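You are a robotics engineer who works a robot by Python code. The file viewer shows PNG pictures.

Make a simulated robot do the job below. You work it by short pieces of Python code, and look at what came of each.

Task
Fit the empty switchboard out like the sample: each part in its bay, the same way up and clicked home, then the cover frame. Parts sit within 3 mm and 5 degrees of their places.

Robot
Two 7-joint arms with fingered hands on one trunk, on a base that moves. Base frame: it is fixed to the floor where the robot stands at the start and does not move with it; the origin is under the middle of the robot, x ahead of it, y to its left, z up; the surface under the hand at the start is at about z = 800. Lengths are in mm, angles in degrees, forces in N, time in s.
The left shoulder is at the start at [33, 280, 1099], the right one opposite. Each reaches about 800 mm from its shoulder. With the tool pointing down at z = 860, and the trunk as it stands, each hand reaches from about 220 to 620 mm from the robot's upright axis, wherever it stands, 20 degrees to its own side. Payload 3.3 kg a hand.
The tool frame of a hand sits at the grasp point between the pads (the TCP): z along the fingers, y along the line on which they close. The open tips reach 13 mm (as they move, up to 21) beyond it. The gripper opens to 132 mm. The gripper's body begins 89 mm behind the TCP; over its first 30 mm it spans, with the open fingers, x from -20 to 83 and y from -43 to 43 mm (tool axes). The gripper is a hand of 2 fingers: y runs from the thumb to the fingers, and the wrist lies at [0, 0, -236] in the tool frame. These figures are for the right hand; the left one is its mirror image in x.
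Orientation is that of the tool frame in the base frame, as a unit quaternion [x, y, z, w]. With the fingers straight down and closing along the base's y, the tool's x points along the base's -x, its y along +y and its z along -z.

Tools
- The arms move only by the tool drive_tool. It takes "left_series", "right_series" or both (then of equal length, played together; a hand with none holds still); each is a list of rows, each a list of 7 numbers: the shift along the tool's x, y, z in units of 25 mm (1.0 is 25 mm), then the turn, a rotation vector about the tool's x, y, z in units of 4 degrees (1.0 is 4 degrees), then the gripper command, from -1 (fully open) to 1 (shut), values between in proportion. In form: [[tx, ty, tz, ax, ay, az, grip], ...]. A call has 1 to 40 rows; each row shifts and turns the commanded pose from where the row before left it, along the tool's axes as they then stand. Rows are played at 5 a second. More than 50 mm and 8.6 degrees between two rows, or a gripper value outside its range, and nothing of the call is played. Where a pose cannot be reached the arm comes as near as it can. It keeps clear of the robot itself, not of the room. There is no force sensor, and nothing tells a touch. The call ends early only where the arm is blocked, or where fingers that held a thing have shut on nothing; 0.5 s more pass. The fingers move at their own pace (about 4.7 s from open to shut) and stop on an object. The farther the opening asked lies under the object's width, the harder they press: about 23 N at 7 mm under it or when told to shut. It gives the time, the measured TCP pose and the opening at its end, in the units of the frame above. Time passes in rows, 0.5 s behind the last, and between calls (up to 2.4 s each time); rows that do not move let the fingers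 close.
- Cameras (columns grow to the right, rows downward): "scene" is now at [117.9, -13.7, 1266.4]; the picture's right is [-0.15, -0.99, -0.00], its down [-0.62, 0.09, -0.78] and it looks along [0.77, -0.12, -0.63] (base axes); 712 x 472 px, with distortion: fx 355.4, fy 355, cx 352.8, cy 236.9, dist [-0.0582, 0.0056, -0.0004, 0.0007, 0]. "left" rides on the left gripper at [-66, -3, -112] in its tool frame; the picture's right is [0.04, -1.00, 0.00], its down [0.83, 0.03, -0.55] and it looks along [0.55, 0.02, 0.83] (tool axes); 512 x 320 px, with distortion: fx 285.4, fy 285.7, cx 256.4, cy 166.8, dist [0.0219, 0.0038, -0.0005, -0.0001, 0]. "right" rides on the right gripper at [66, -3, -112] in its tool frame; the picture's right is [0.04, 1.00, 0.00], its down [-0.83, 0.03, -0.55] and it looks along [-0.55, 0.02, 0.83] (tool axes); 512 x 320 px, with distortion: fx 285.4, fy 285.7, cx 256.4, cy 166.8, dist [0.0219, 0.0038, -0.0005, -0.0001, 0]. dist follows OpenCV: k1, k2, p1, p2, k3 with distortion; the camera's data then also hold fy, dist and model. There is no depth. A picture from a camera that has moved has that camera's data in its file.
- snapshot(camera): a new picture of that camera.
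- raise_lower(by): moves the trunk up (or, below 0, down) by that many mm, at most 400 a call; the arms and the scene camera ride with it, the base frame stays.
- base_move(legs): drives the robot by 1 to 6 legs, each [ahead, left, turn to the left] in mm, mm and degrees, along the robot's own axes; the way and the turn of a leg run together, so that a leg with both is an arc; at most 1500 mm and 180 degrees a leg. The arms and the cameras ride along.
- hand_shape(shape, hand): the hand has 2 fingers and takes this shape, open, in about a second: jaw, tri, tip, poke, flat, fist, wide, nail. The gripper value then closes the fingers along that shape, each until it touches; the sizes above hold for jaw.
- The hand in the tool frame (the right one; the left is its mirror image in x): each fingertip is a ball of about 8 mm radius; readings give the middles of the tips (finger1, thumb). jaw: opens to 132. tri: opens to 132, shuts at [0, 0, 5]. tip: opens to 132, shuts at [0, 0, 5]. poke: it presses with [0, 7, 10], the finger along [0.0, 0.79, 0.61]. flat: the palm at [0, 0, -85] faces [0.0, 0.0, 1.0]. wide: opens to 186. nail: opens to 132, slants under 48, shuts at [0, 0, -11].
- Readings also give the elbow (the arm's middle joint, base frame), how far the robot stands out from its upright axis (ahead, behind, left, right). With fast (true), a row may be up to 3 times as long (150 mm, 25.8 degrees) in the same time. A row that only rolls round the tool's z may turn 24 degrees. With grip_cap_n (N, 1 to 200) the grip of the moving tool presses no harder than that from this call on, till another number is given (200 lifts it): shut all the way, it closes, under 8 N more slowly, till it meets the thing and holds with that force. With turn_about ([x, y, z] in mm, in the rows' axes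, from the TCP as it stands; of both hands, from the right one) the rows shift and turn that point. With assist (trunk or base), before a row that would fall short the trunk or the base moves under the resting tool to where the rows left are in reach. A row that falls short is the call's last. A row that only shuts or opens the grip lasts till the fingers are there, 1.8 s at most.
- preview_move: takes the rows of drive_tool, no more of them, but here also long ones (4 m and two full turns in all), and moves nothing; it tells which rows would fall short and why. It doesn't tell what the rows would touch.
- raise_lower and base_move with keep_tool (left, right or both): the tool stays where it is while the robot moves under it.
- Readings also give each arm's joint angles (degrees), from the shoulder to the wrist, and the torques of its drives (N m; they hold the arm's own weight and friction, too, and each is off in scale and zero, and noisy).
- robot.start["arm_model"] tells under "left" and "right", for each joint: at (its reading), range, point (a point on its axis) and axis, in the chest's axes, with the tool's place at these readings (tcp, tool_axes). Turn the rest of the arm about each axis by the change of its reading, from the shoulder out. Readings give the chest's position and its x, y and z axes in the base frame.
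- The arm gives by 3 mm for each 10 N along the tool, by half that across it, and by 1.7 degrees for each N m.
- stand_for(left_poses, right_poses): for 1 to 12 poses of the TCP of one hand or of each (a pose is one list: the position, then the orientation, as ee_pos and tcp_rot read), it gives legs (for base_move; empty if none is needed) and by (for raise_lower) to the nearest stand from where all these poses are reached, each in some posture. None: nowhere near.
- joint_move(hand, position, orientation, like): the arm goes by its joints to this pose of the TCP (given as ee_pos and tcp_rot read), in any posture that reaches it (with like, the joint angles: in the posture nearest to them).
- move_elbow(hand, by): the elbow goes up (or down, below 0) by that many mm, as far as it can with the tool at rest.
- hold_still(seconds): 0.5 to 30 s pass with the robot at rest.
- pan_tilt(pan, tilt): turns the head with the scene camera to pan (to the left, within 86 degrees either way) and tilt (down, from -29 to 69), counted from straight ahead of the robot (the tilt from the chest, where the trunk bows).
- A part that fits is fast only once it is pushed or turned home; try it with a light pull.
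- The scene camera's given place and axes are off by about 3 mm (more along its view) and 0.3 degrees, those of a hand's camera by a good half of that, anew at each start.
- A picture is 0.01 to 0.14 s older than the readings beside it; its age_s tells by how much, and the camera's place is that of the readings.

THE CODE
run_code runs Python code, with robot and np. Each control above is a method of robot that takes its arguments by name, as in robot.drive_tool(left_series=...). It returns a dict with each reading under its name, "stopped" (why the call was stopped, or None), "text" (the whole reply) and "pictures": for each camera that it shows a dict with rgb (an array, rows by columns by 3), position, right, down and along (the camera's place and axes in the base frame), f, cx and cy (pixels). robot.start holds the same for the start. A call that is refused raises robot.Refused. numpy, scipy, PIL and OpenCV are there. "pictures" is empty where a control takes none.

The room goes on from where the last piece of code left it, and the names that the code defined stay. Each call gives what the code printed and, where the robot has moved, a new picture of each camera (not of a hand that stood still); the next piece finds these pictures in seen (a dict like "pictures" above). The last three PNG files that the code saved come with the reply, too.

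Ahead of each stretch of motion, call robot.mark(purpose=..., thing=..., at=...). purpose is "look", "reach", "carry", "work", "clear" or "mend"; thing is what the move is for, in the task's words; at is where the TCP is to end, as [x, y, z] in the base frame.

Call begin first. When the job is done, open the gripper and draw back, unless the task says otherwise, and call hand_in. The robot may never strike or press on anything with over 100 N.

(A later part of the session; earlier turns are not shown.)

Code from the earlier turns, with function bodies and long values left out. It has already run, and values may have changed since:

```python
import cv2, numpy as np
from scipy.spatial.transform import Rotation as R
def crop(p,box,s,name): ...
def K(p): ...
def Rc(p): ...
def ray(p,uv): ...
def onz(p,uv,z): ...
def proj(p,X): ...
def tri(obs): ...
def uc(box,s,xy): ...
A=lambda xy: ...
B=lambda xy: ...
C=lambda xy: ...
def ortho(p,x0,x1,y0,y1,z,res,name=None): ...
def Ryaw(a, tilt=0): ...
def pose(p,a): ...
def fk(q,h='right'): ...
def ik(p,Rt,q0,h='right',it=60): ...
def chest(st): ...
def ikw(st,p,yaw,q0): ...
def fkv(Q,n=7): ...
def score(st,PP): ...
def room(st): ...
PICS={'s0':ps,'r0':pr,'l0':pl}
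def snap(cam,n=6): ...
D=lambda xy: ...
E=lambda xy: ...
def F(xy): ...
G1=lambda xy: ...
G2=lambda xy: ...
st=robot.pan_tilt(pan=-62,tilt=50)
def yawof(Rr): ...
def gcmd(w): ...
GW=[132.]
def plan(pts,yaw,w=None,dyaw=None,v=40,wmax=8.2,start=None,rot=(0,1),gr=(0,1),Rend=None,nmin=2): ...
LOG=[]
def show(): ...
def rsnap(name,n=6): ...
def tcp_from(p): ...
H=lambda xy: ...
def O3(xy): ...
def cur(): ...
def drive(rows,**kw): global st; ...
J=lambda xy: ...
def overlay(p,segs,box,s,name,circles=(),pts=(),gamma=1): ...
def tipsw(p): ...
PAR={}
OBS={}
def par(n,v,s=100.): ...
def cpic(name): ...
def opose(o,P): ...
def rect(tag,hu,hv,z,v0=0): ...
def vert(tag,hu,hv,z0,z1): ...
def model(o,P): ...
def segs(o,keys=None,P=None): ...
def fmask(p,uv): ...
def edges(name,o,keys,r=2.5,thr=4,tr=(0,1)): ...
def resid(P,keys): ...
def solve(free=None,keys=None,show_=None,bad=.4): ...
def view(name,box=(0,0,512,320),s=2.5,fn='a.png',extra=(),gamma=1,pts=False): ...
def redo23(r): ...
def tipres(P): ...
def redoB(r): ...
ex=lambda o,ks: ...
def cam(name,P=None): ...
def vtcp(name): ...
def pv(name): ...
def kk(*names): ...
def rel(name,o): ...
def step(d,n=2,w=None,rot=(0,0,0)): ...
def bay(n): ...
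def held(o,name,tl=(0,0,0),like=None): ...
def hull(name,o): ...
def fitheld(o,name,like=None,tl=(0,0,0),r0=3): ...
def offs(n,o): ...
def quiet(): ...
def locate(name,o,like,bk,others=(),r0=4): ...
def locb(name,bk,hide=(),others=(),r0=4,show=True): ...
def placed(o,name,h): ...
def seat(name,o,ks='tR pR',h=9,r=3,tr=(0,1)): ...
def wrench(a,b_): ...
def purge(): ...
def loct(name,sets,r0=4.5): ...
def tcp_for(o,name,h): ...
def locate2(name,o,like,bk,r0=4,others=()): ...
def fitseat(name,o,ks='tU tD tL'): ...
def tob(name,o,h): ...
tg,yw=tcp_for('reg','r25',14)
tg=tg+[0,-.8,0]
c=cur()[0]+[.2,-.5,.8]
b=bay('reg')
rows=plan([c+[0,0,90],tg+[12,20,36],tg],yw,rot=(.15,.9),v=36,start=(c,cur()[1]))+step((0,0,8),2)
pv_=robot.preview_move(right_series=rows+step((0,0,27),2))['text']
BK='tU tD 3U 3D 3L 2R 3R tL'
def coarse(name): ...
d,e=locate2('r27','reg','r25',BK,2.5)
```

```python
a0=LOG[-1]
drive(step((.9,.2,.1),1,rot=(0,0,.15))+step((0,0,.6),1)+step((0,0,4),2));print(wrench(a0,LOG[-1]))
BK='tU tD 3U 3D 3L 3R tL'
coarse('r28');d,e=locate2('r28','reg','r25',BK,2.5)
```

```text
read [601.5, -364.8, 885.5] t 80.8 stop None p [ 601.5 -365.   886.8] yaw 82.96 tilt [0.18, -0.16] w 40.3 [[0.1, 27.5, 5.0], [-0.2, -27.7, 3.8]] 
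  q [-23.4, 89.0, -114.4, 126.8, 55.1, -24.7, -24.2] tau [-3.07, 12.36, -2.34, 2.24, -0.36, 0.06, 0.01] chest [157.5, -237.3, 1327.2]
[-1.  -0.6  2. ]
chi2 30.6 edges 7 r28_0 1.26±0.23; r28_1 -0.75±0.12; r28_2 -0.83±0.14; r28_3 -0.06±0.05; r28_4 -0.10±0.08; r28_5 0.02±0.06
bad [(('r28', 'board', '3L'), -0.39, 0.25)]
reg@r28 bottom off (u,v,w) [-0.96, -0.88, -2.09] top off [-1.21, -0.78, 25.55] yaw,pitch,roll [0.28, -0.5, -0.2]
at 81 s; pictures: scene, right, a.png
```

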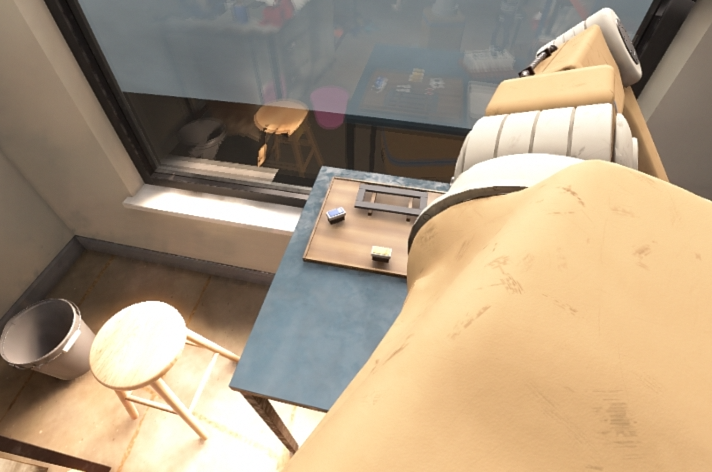

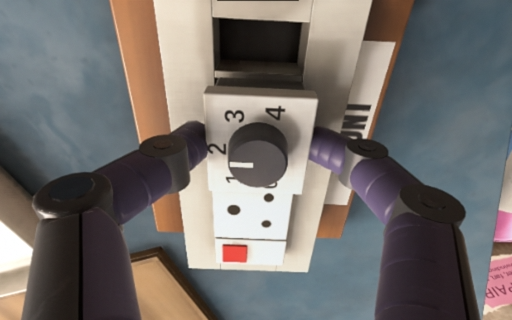

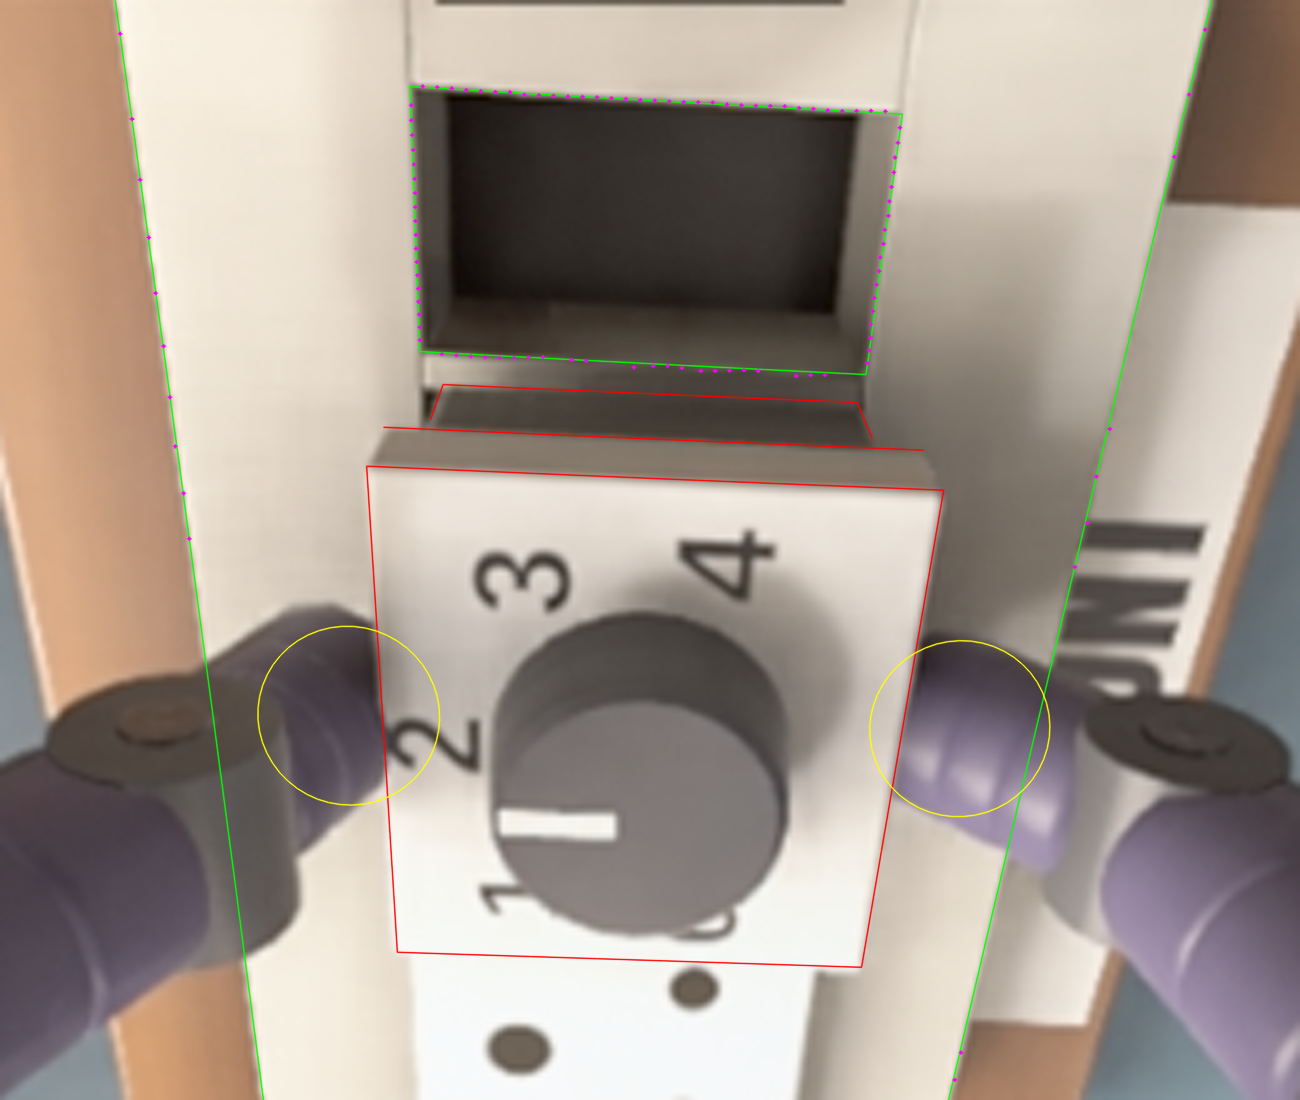

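```python
drive(step((-.8,-.9,.4),1)+step((0,0,9.4),4));print(wrench(a0,LOG[-1]))
coarse('r29');d,e=locate2('r29','reg','r25',BK,2.5);print(tob('r29','reg',0))
```

```text
read [603.1, -364.1, 875.6] t 82.5 stop None p [ 603.8 -365.9  876.2] yaw 82.93 tilt [0.2, -0.07] w 40.3 [[0.1, 27.5, 5.0], [-0.2, -27.7, 3.8]] 
  q [-22.4, 88.0, -113.3, 125.1, 53.0, -25.5, -22.5] tau [-2.9, 11.77, -1.75, 2.16, 0.03, 0.14, -0.04] chest [157.6, -237.5, 1327.1]
[-0.7  0.7  1.1]
chi2 34.4 edges 7 r29_0 -0.20±0.21; r29_1 1.08±0.11; r29_2 -0.03±0.13; r29_3 -0.09±0.05; r29_4 -0.03±0.08; r29_5 0.06±0.06
bad [(('r29', 'board', '3L'), -0.63, 0.05)]
reg@r29 bottom off (u,v,w) [-0.41, 0.1, -11.86] top off [-0.61, 0.23, 15.78] yaw,pitch,roll [0.26, -0.43, -0.26]
[ 0.7 -0.5 13.6]
at 83 s; pictures: scene, right, a.png
```

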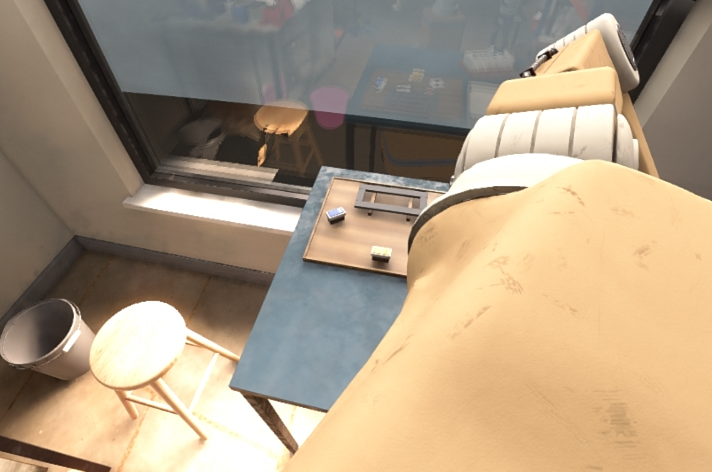

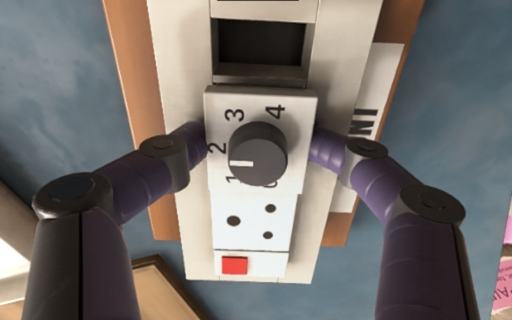

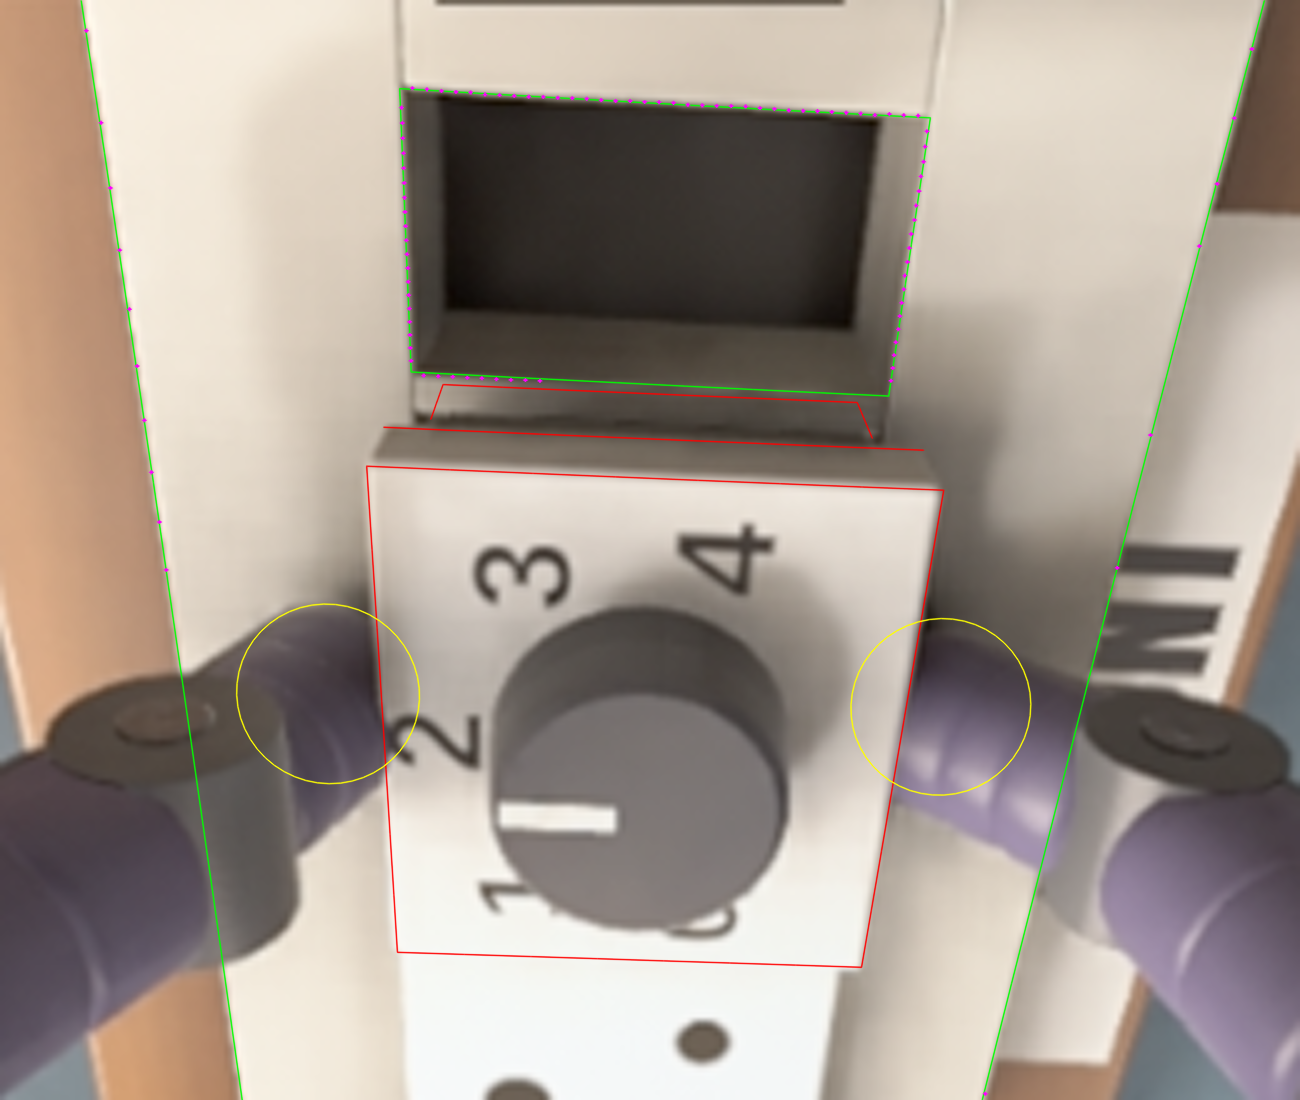

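```python
robot.mark(purpose='work',thing='regulator part',at=[float(b[0]),float(b[1]),884])
drive(step((0,0,0),1,w=50)+step((.5,-.3,-18.5),2,w=50)+step((0,0,0),1,w=26.5)+step((0,0,19),5,w=26.5));print(wrench(a0,LOG[-1]))
coarse('r30');locb('r30',BK,r0=2.5);n=seat('r30','reg');_=view('r30',(130,20,390,290),4.2,'a.png',pts=True,gamma=.8)
```

```text
read [603.9, -364.2, 883.1] t 86.4 stop None p [ 603.6 -361.8  882. ] yaw 82.82 tilt [0.3, -0.19] w 31.9 [[0.7, 17.9, 1.8], [-0.8, -19.6, 3.2]] 
  q [-23.0, 89.1, -113.3, 125.8, 53.3, -24.7, -22.6] tau [-1.14, 6.9, -0.05, -0.22, -0.66, -0.07, 0.0] chest [154.1, -236.2, 1328.2]
[ -1.   -1.9 -22.9]
chi2 20.9 edges 7 r30_0 0.60±0.23; r30_1 -1.64±0.11; r30_2 0.77±0.13; r30_3 0.04±0.05; r30_4 -0.09±0.08; r30_5 -0.01±0.06
bad []
tcp in board [0.01, -22.7, 20.07] yaw 0.30
r30 reg top over board 10.83
at 86 s; pictures: scene, right, a.png
```

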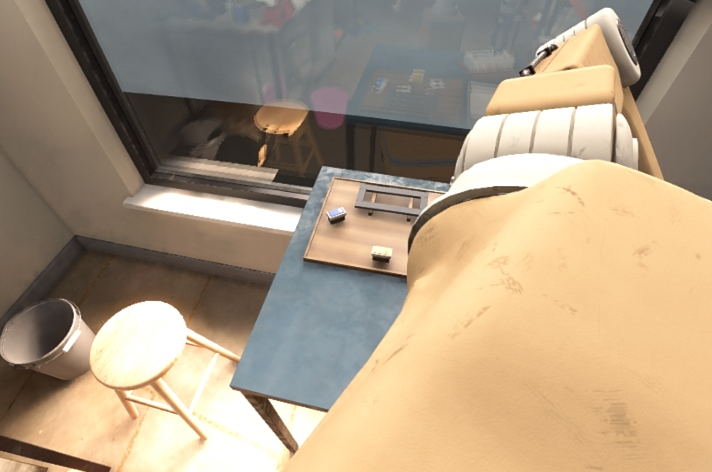

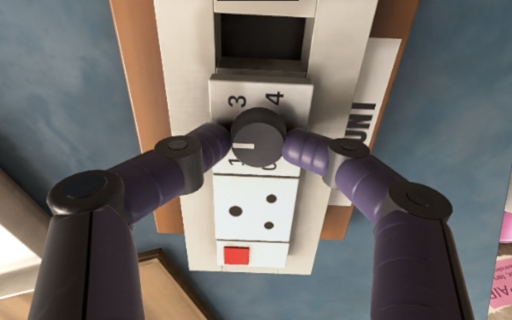

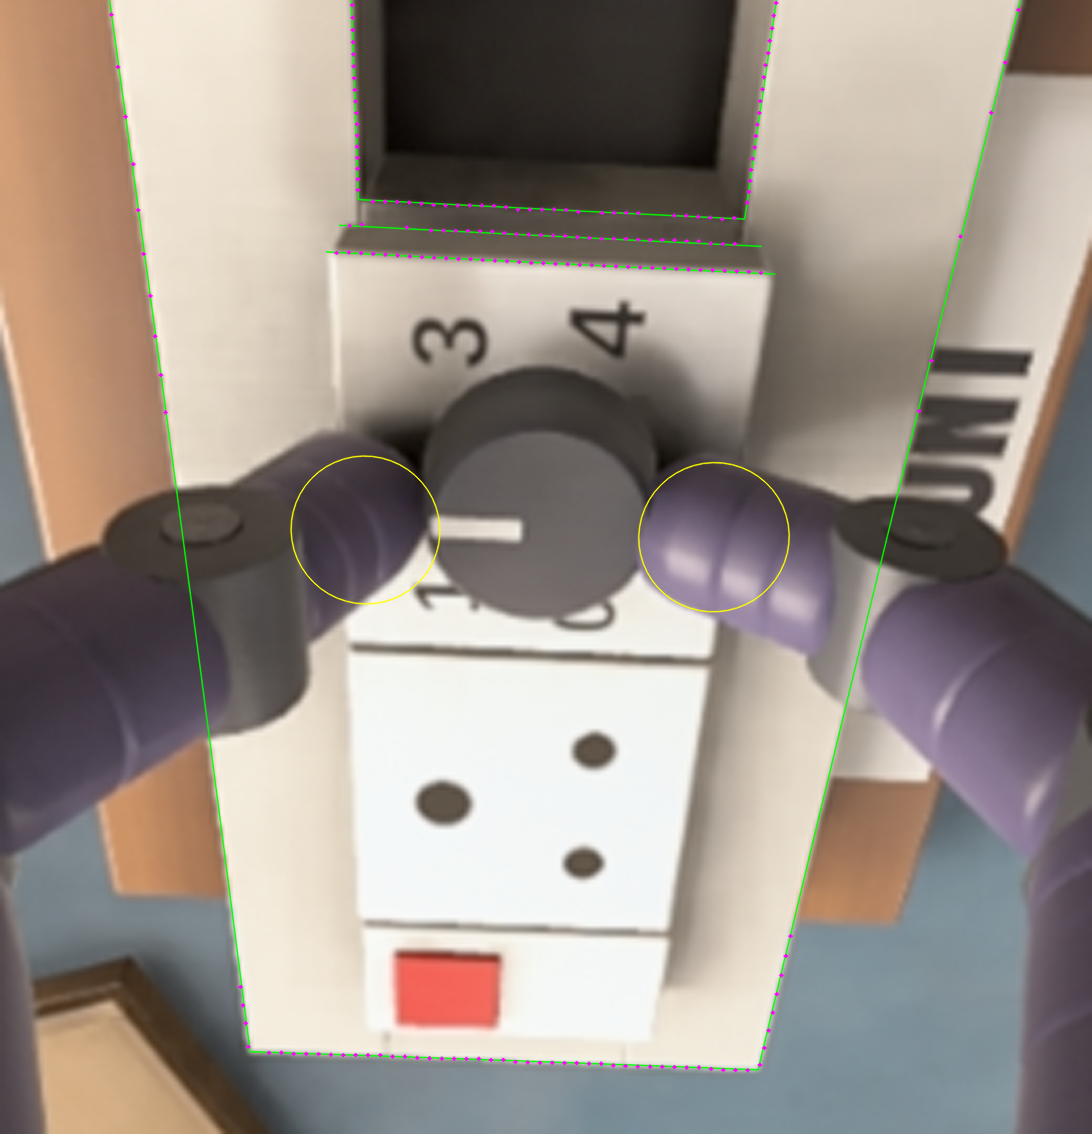

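```python
drive(step((0,0,-9.5),2)+step((0,0,0),2,w=17)+step((0,0,-4.5),2,w=17),grip_cap_n=4);print(wrench(a0,LOG[-1]))
coarse('r31');locb('r31',BK,r0=2.5);n=fitseat('r31','reg','tU tD');_=view('r31',(130,20,390,290),4.2,'a.png',pts=True,gamma=.8)
```

```text
read [603.9, -364.2, 887.5] t 88.1 stop None p [ 604.  -364.9  887.8] yaw 82.89 tilt [0.03, 0.03] w 24.3 [[0.4, 19.4, 4.7], [-0.2, -19.2, 4.2]] 
  q [-23.7, 89.9, -113.7, 127.0, 54.2, -24.2, -23.6] tau [-3.27, 12.88, -2.42, 1.36, -0.05, -0.2, -0.03] chest [158.1, -237.8, 1328.2]
[ 0.5 -0.3  2.5]
chi2 21.6 edges 7 r31_0 0.41±0.24; r31_1 0.44±0.12; r31_2 0.23±0.13; r31_3 -0.07±0.05; r31_4 -0.11±0.08; r31_5 0.03±0.06
bad [(('r31', 'board', '3L'), -0.28, 0.29)]
tcp in board [0.42, -23.42, 25.42] yaw 0.32
r31 reg top over board 10.86
chi2 31.4 edges 11 
bad []
reg@r31 bottom off (u,v,w) [0.08, 0.5, -18.51] top off [0.08, 0.5, 9.13] yaw,pitch,roll [-0.21, 0.0, 0.0]
at 88 s; pictures: scene, right, a.png
```

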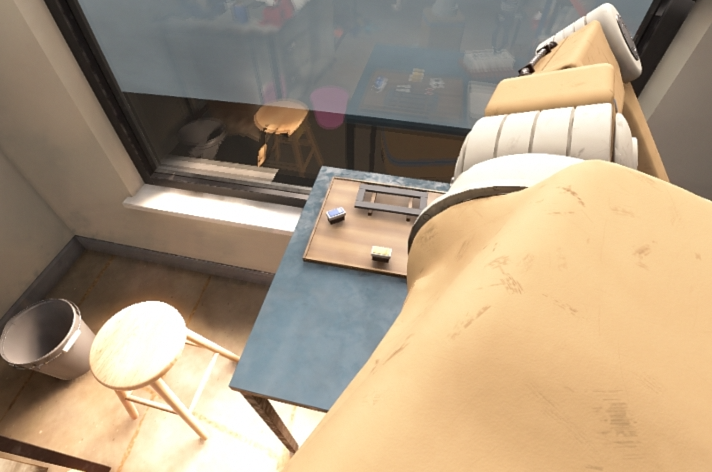

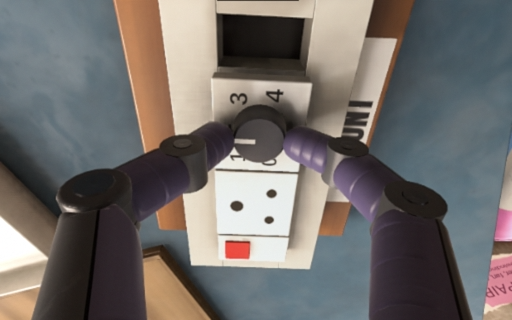

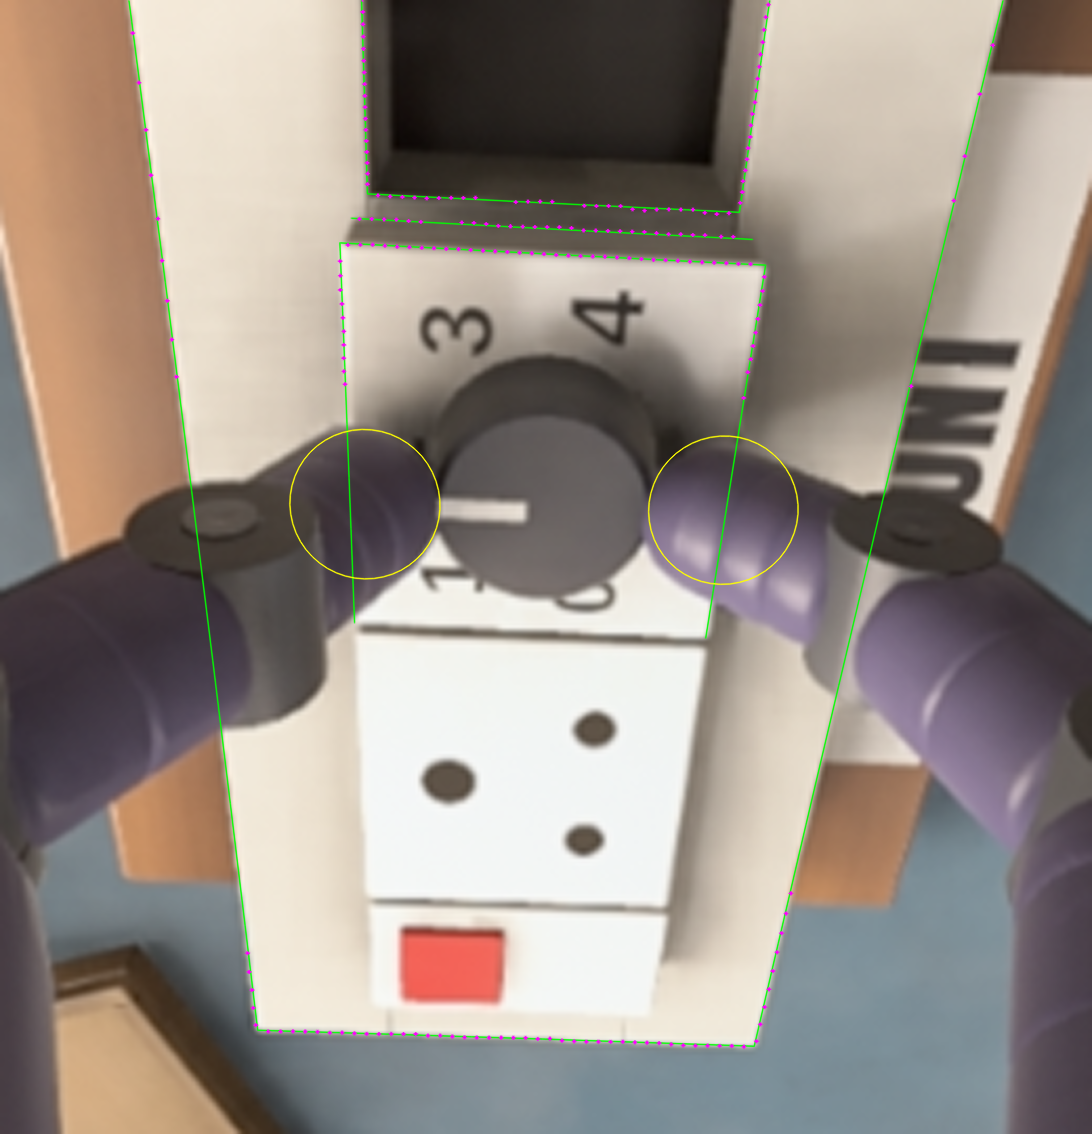

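```python
purge()
tg=np.array([PAR['bluex'],PAR['bluey'],858.]);c,Rt=vtcp('r31');c=c+[0,0,1.3]
robot.mark(purpose='reach',thing='blue switch part',at=[float(tg[0]),float(tg[1]),838])
r0_=step((0,0,0),1,w=32);GW[0]=32
rows=r0_+plan([c+[0,0,55],tg+[0,0,65],tg],PAR['bluea']+90,dyaw=150,w=53,gr=(0,.4),start=(c,Rt),v=42,rot=(.1,.95),wmax=8.5)
pv_=robot.preview_move(right_series=rows+step((0,0,22),2))['text'];print(len(rows),pv_);assert pv_.startswith('every')
drive(rows,grip_cap_n=200)
rsnap('r32');cam('r32');_=view('r32',extra=ex('blue','tU tD tL tR')+ex('frame@b','tU tD tL tR'))
```

```text
26 every row is in reach
right fingertips at the last pose, as now bent (base frame): [[785.0, 112.0, 831.0], [754.0, 135.0, 832.0]]
read [770.3, 125.4, 856.9] t 97.0 stop None p [770.4 125.3 858. ] yaw -127.79 tilt [-0.12, -0.03] w 53.4 [[0.6, 35.4, 4.4], [0.1, -34.3, 3.8]] 
  q [72.1, 45.4, -122.0, 27.1, -53.4, 30.9, -147.7] tau [8.92, 4.53, 1.36, -3.25, 0.02, -0.07, -0.03] chest [158.0, -235.1, 1327.1]
at 97 s; pictures: scene, right, a.png
```

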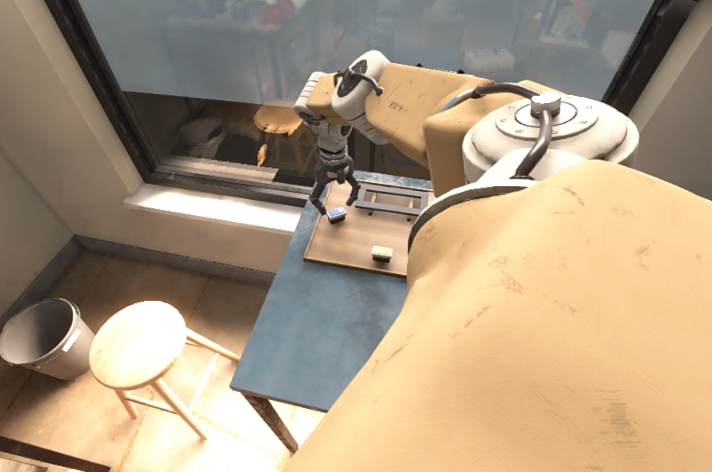

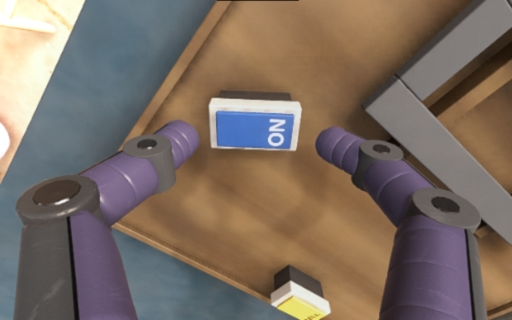

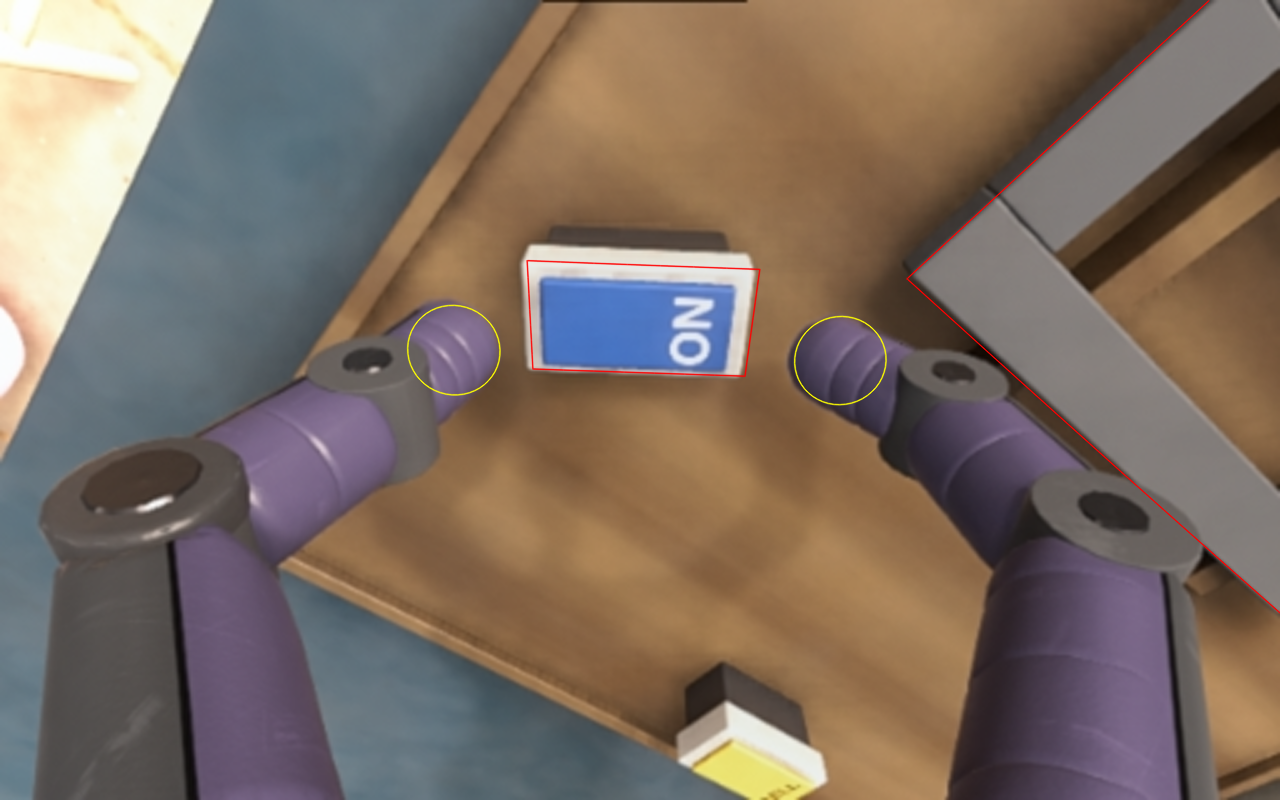

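```python
sh=PICS['r32']['Rc'][:,0]*1.2
for i in range(3): PAR[f'r32_{i}']=float(sh[i])
for r in(2,1.3):
    edges('r32','blue','tU tD pR bR',r);edges('r32','frame@b','tD',r);solve(pv('r32'),kk('r32'),lambda n:1)
rel('r32','blue')
t,Rt=vtcp('r32');d=Rt.inv().apply(opose('blue',PAR)[0]-t)-[0,.2,1.0];print(d);assert np.abs(d[:2]).max()<3.2 and 18<d[2]<22
drive(step(d,3)+step((0,0,0),1)+step((0,0,0),2,w=35))
p=rsnap('r33');n33,fr=held('blue','r33',(0,.2,0));_=view('r33',(150,70,380,200),6,extra=ex(n33,'tU tD tL tR pR bR vUR vDR'))
```

```text
chi2 6.6 edges 4 r32_0 0.88±0.29; r32_1 -0.28±0.28; r32_2 -0.09±0.24; r32_3 0.01±0.10; r32_4 0.05±0.11; r32_5 -0.03±0.10
bad []
chi2 6.9 edges 4 r32_0 0.88±0.29; r32_1 -0.28±0.28; r32_2 -0.08±0.24; r32_3 0.02±0.10; r32_4 0.05±0.11; r32_5 -0.04±0.10
bad []
tcp [771.4 125.  857.9] yaw -127.73 blue in tool [-1.29, -1.67, 20.6]
[-1.3 -1.9 19.6]
read [767.5, 124.3, 839.1] t 99.6 stop None p [767.4 124.1 838.4] yaw -127.77 tilt [-0.13, -0.13] w 40.8 [[0.0, 28.2, 5.2], [0.0, -26.7, 3.9]] 
  q [68.3, 42.0, -125.9, 21.9, -48.4, 36.0, -144.1] tau [8.8, 5.03, 1.3, -3.62, 0.05, -0.03, 0.0] chest [157.9, -235.0, 1327.1]
at 100 s; pictures: scene, right, a.png
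```

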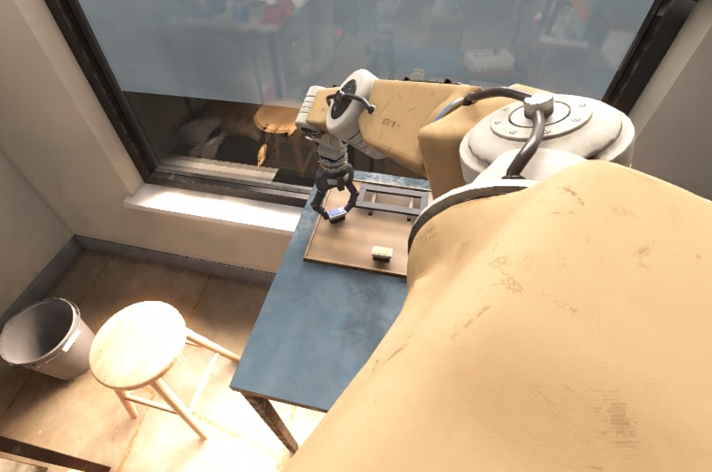

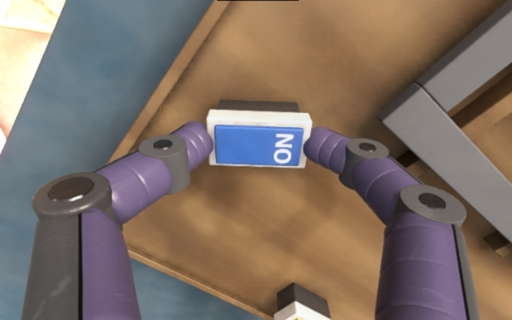

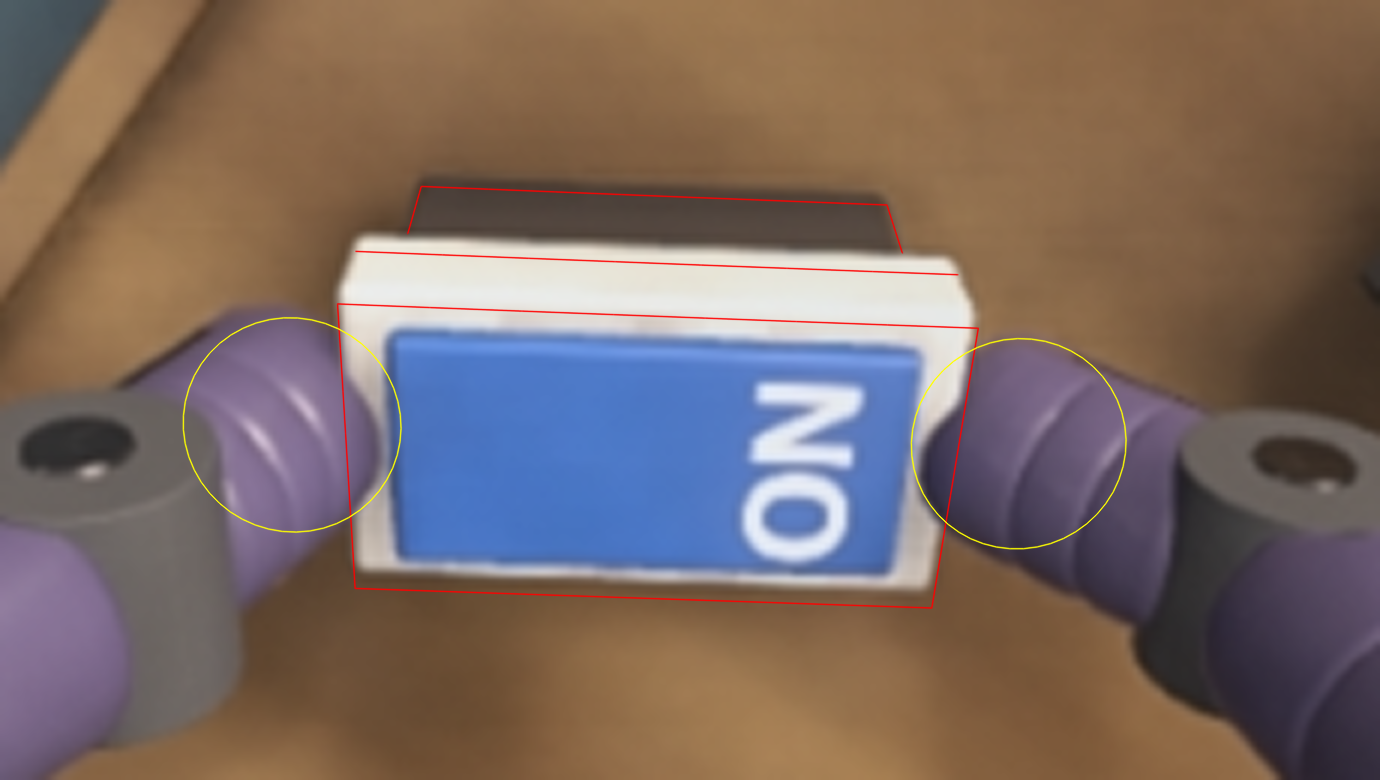

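```python
n33,fr=held('blue','r33',(.3,.1,1.8));tp=PICS['r33'].pop('tips')
PICS['r33']['hide']=[[(190,124),(218,124),(218,158),(190,158)],[(298,133),(325,133),(325,158),(298,158)]]
for r in(1.3,1.1):
    edges('r33',n33,'tU tD tL pR bR',r);edges('r33',n33,'vUR vDR',r,tr=(.2,1));solve(fr,kk('r33'))
PICS['r33']['tips']=tp;rel('r33',n33);_=view('r33',(150,70,380,200),6,pts=True)
tg,yw=tcp_for('blue','r33',24);tg=tg+[0,-1.2,0];print(tg,yw);c=cur()[0];b=bay('blue')
rows=plan([c+[0,0,95],(720,-200,945),tg+[5,-5,32],tg],yw,dyaw=-150,rot=(.12,.88),v=40,wmax=8.5)+step((0,0,16),3)
def trace(rows):
    p,Rr=cur();out=[]
    for r in rows: p=p+Rr.apply(np.array(r[:3])*25);Rr=Rr*R.from_rotvec(np.radians(np.array(r[3:6])*4));out.append([*p,yawof(Rr)])
    return np.array(out)
print(trace(rows));print(robot.preview_move(right_series=rows+step((0,0,27),2))['text'])
```

```text
chi2 12.2 edges 7 blue@r33x 767.80±0.07; blue@r33y 124.37±0.08; blue@r33z 836.39±0.15; blue@r33a -217.80±0.16; blue@r33ry -0.47±0.27; blue@r33rx 0.26±0.22
bad [(('r33', 'blue@r33', 'vUR'), -0.4, 0.05)]
chi2 11.7 edges 7 blue@r33x 767.81±0.07; blue@r33y 124.39±0.08; blue@r33z 836.44±0.15; blue@r33a -217.78±0.15; blue@r33ry -0.48±0.26; blue@r33rx 0.27±0.22
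bad []
tcp [767.4 124.1 838.4] yaw -127.77 blue@r33 in tool [0.46, 0.17, 1.91]
[ 599.2 -402.8  916.2] 82.50037905562385
[[ 767.4  124.1  840.5 -127.8]
 [ 767.3  123.8  846.8 -127.8]
 [ 767.1  122.3  857.3 -127.8]
 [ 766.5  118.2  871.6 -128.3]
 [ 765.2  108.9  888.2 -131.3]
 [ 762.8   92.7  904.7 -136.8]
 [ 759.4   69.2  918.7 -144.7]
 [ 755.3   41.5  928.6 -153. ]
 [ 751.1   12.7  934.6 -161.2]
 [ 746.8  -16.5  938.  -169.5]
 [ 742.5  -45.9  939.5 -177.8]
 [ 737.7  -75.2  940.5 -186.1]
 [ 732.  -104.4  941.5 -194.4]
 [ 725.6 -133.4  942.4 -202.6]
 [ 718.2 -162.1  943.3 -210.9]
 [ 709.8 -190.6  944.1 -219.2]
 [ 700.4 -218.8  944.8 -227.5]
 [ 689.7 -246.5  945.5 -235.7]
 [ 677.6 -273.7  946.1 -244. ]
 [ 664.2 -300.2  946.5 -252.3]
 [ 649.6 -326.1  946.5 -260.6]
 [ 635.9 -350.   945.2 -268.5]
 [ 624.  -370.   942.4   86. ]
 [ 614.1 -385.7  938.    83. ]
 [ 606.4 -396.7  931.8   82.5]
 [ 601.6 -402.1  924.2   82.5]
 [ 599.6 -403.   918.3   82.5]
 [ 599.2 -402.8  916.2   82.5]
 [ 599.2 -402.8  910.9   82.5]
 [ 599.2 -402.8  905.5   82.5]
 [ 599.2 -402.8  900.2   82.5]]
right hand would fall short: row 25, 26, 29, 32, 33 (row 25: joint 2, 3 at its end (1 is at the shoulder); short by 13.0 mm and 0.0 degrees; another posture of the arm reaches the last pose; with assist the robot looks for a place from which the rows are in reach)
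right fingertips at the last pose, as now bent (base frame): [[571.0, -399.0, 867.0], [626.0, -406.0, 868.0]]
at 100 s; pictures: scene, a.png
```

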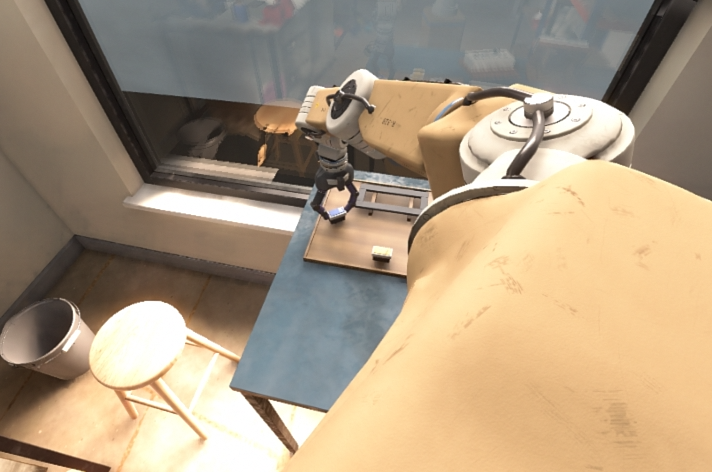

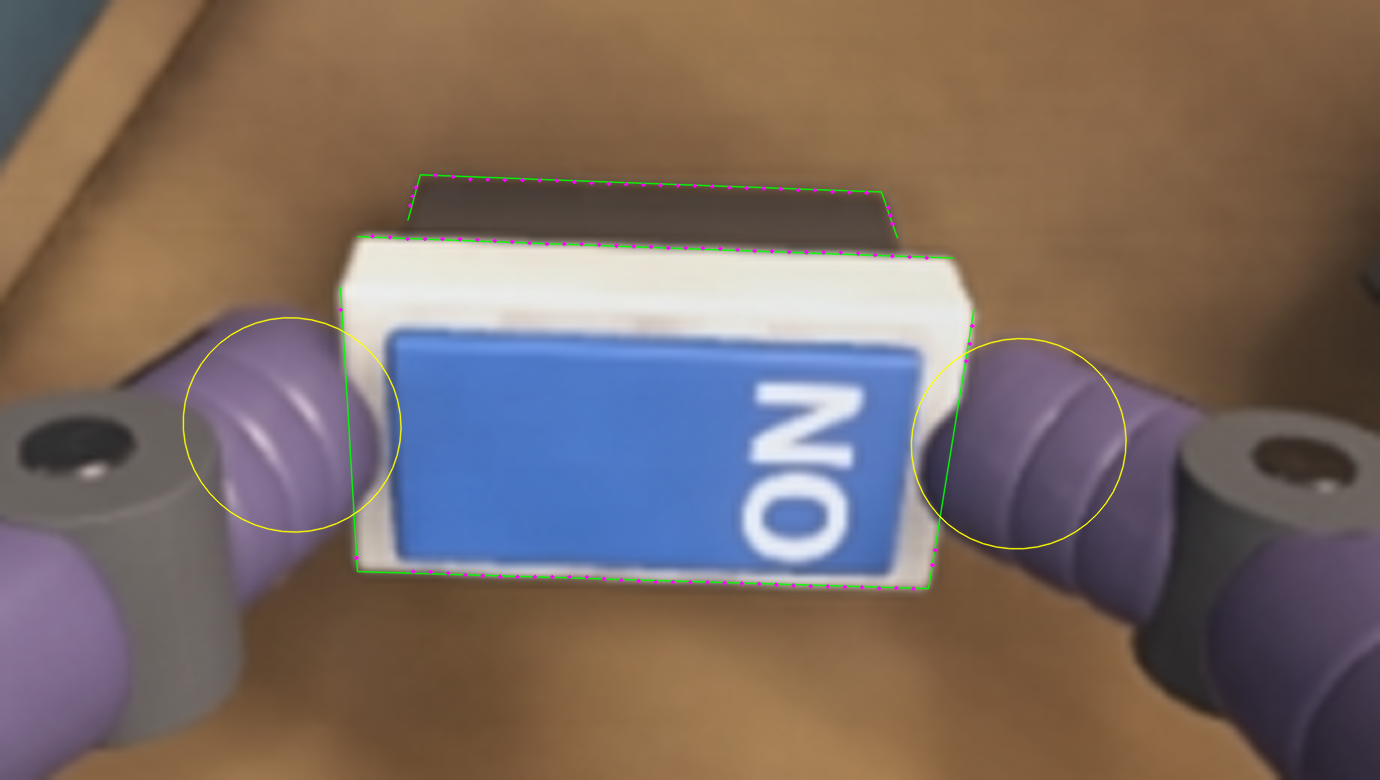

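```python
opts={}
for i,(mid,hh,v_,ro) in enumerate([(None,32,40,(.12,.88)),((700,-150,935),28,40,(.12,.88)),((740,-130,925),28,36,(.12,.88)),((680,-200,940),28,36,(.12,.88)),((740,-260,930),26,36,(.12,.88)),((720,-200,930),28,28,(.1,.7)),((740,-100,930),30,26,(.1,.9))]):
    rw=plan([c+[0,0,85]]+([mid] if mid else [])+[tg+[5,-5,hh],tg],yw,dyaw=-150,rot=ro,v=v_,wmax=8.5)+step((0,0,16),3)
    opts[i]=rw;print(i,len(rw),robot.preview_move(right_series=(rw+step((0,0,27),2))[:40])['text'].split('\n')[0])
```

```text
0 31 right hand would fall short: row 25, 26, 28, 31, 32, 33 (row 25: joint 2, 3 at its end (1 is at the shoulder); short by 13.0 mm and 1.0 degrees; another posture of the arm reaches the last pose; with assist the robot looks for a place from which the rows are in reach)
1 31 right hand would fall short: row 25, 26, 28, 31, 32, 33 (row 25: joint 2, 3 at its end (1 is at the shoulder); short by 13.0 mm and 1.0 degrees; another posture of the arm reaches the last pose; with assist the robot looks for a place from which the rows are in reach)
2 31 right hand would fall short: row 25, 26, 28, 31, 32, 33 (row 25: joint 2, 3 at its end (1 is at the shoulder); short by 12.0 mm and 0.0 degrees; another posture of the arm reaches the last pose; with assist the robot looks for a place from which the rows are in reach)
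3 31 right hand would fall short: row 25, 26, 28, 31, 32, 33 (row 25: joint 2, 3 at its end (1 is at the shoulder); short by 14.0 mm and 1.0 degrees; another posture of the arm reaches the last pose; with assist the robot looks for a place from which the rows are in reach)
4 31 right hand would fall short: row 25, 26, 28, 31, 32, 33 (row 25: joint 2, 3 at its end (1 is at the shoulder); short by 12.0 mm and 0.0 degrees; another posture of the arm reaches the last pose; with assist the robot looks for a place from which the rows are in reach)
5 38 right hand would fall short: row 31, 32, 33, 36, 39, 40 (row 31: joint 2, 3 at its end (1 is at the shoulder); short by 10.0 mm and 0.0 degrees; another posture of the arm reaches the last pose; with assist the robot looks for a place from which the rows are in reach)
6 35 right hand would fall short: row 28, 29, 30, 33, 36, 37 (row 28: joint 2, 3 at its end (1 is at the shoulder); short by 6.0 mm and 1.0 degrees; another posture of the arm reaches the last pose; with assist the robot looks for a place from which the rows are in reach)
at 100 s; pictures: scene
```

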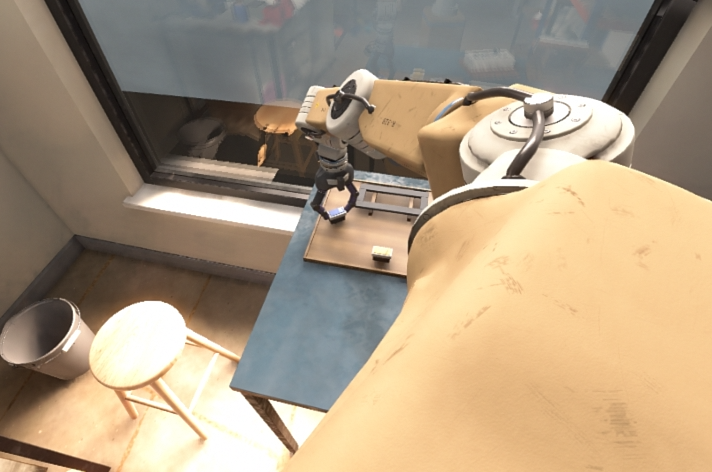

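```python
CP=np.array([157.6,-237,1327.2]);CX=np.array(st['chest axes']).T
def fkw(q):
    t,Rm,pts,_=fk(q);return CX@t+CP,CX@Rm,pts@CX.T+CP
def iknear(p,yaw,q0):
    return ik(CX.T@(np.array(p)-CP),CX.T@Ryaw(yaw).as_matrix(),q0,it=8)
print(fkw(st['right_joint angles'])[0],c)
qa,e1,m1,_=iknear(c+[-10,-40,85],232,st['right_joint angles']);qa,e1,m1,_=iknear(c+[-10,-40,85],232,qa)
for like in ([-23,92,-115,128,55,-23,-28],[0,112,-135,130,35,-15,-35]):
    qb,e2,m2,_=iknear(tg+[0,0,25],yw,like);print(qa,e1,m1,qb,e2,m2)
    for u in np.linspace(0,1,11):
        t,Rm,pts=fkw(qa+(qb-qa)*u);print('  ',t,'tilt %.0f'%np.degrees(np.arccos(-Rm[2,2])),pts[3].round(0))
```

```text
[766.5 120.7 841.8] [767.4 124.1 838.4]
[  81.    66.7 -103.6   61.6  -68.7    6.9 -146.7] 3.595093471822542e-13 15.286543469602094 [ -31.7   88.8 -124.8  130.3   72.5  -15.7  -32.6] 5.712692894303979e-13 11.463433062764423
code55:12: RuntimeWarning: invalid value encountered in arccos
  t,Rm,pts=fkw(qa+(qb-qa)*u);print('  ',t,'tilt %.0f'%np.degrees(np.arccos(-Rm[2,2])),pts[3].round(0))
   [757.4  84.2 923.3] tilt nan [ 697.  -96. 1298.]
   [745.9  48.9 856. ] tilt nan [ 702. -114. 1274.]
   [721.3  -1.3 800.8] tilt 1 [ 706. -137. 1257.]
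   [687.2 -63.2 762.5] tilt 5 [ 710. -161. 1246.]
   [ 648.5 -131.3  744.6] tilt 9 [ 714. -185. 1241.]
   [ 611.  -198.7  747.6] tilt 13 [ 717. -209. 1243.]
   [ 580.4 -259.3  769. ] tilt 16 [ 720. -229. 1250.]
   [ 561.5 -309.2  803.5] tilt 16 [ 722. -246. 1262.]
   [ 557.7 -348.   845.7] tilt 14 [ 724. -257. 1277.]
   [ 570.6 -378.1  891.8] tilt 9 [ 726. -263. 1294.]
   [ 599.2 -402.8  941.2] tilt nan [ 727. -264. 1311.]
[  81.    66.7 -103.6   61.6  -68.7    6.9 -146.7] 3.595093471822542e-13 15.286543469602094 [  -9.7   88.2 -147.   130.3   73.6  -15.8  -32.6] 5.137839210515959 0.0
   [757.4  84.2 923.3] tilt nan [ 697.  -96. 1298.]
   [750.5  52.1 860.6] tilt 1 [ 702. -113. 1278.]
   [729.1   5.4 807.5] tilt 1 [ 706. -133. 1263.]
   [696.6 -53.7 769.1] tilt 4 [ 710. -154. 1252.]
   [ 658.  -120.4  749.7] tilt 8 [ 714. -176. 1247.]
   [ 619.3 -187.9  750.7] tilt 12 [ 717. -198. 1248.]
   [ 586.6 -249.5  770.2] tilt 15 [ 720. -218. 1253.]
   [ 565.3 -300.8  803.4] tilt 16 [ 722. -235. 1262.]
   [ 559.4 -341.   844.7] tilt 15 [ 724. -248. 1275.]
   [ 570.9 -372.6  890.4] tilt 9 [ 726. -257. 1290.]
   [ 599.3 -399.6  939.8] tilt nan [ 727. -262. 1307.]
at 100 s; pictures: none, as the robot has not moved
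```

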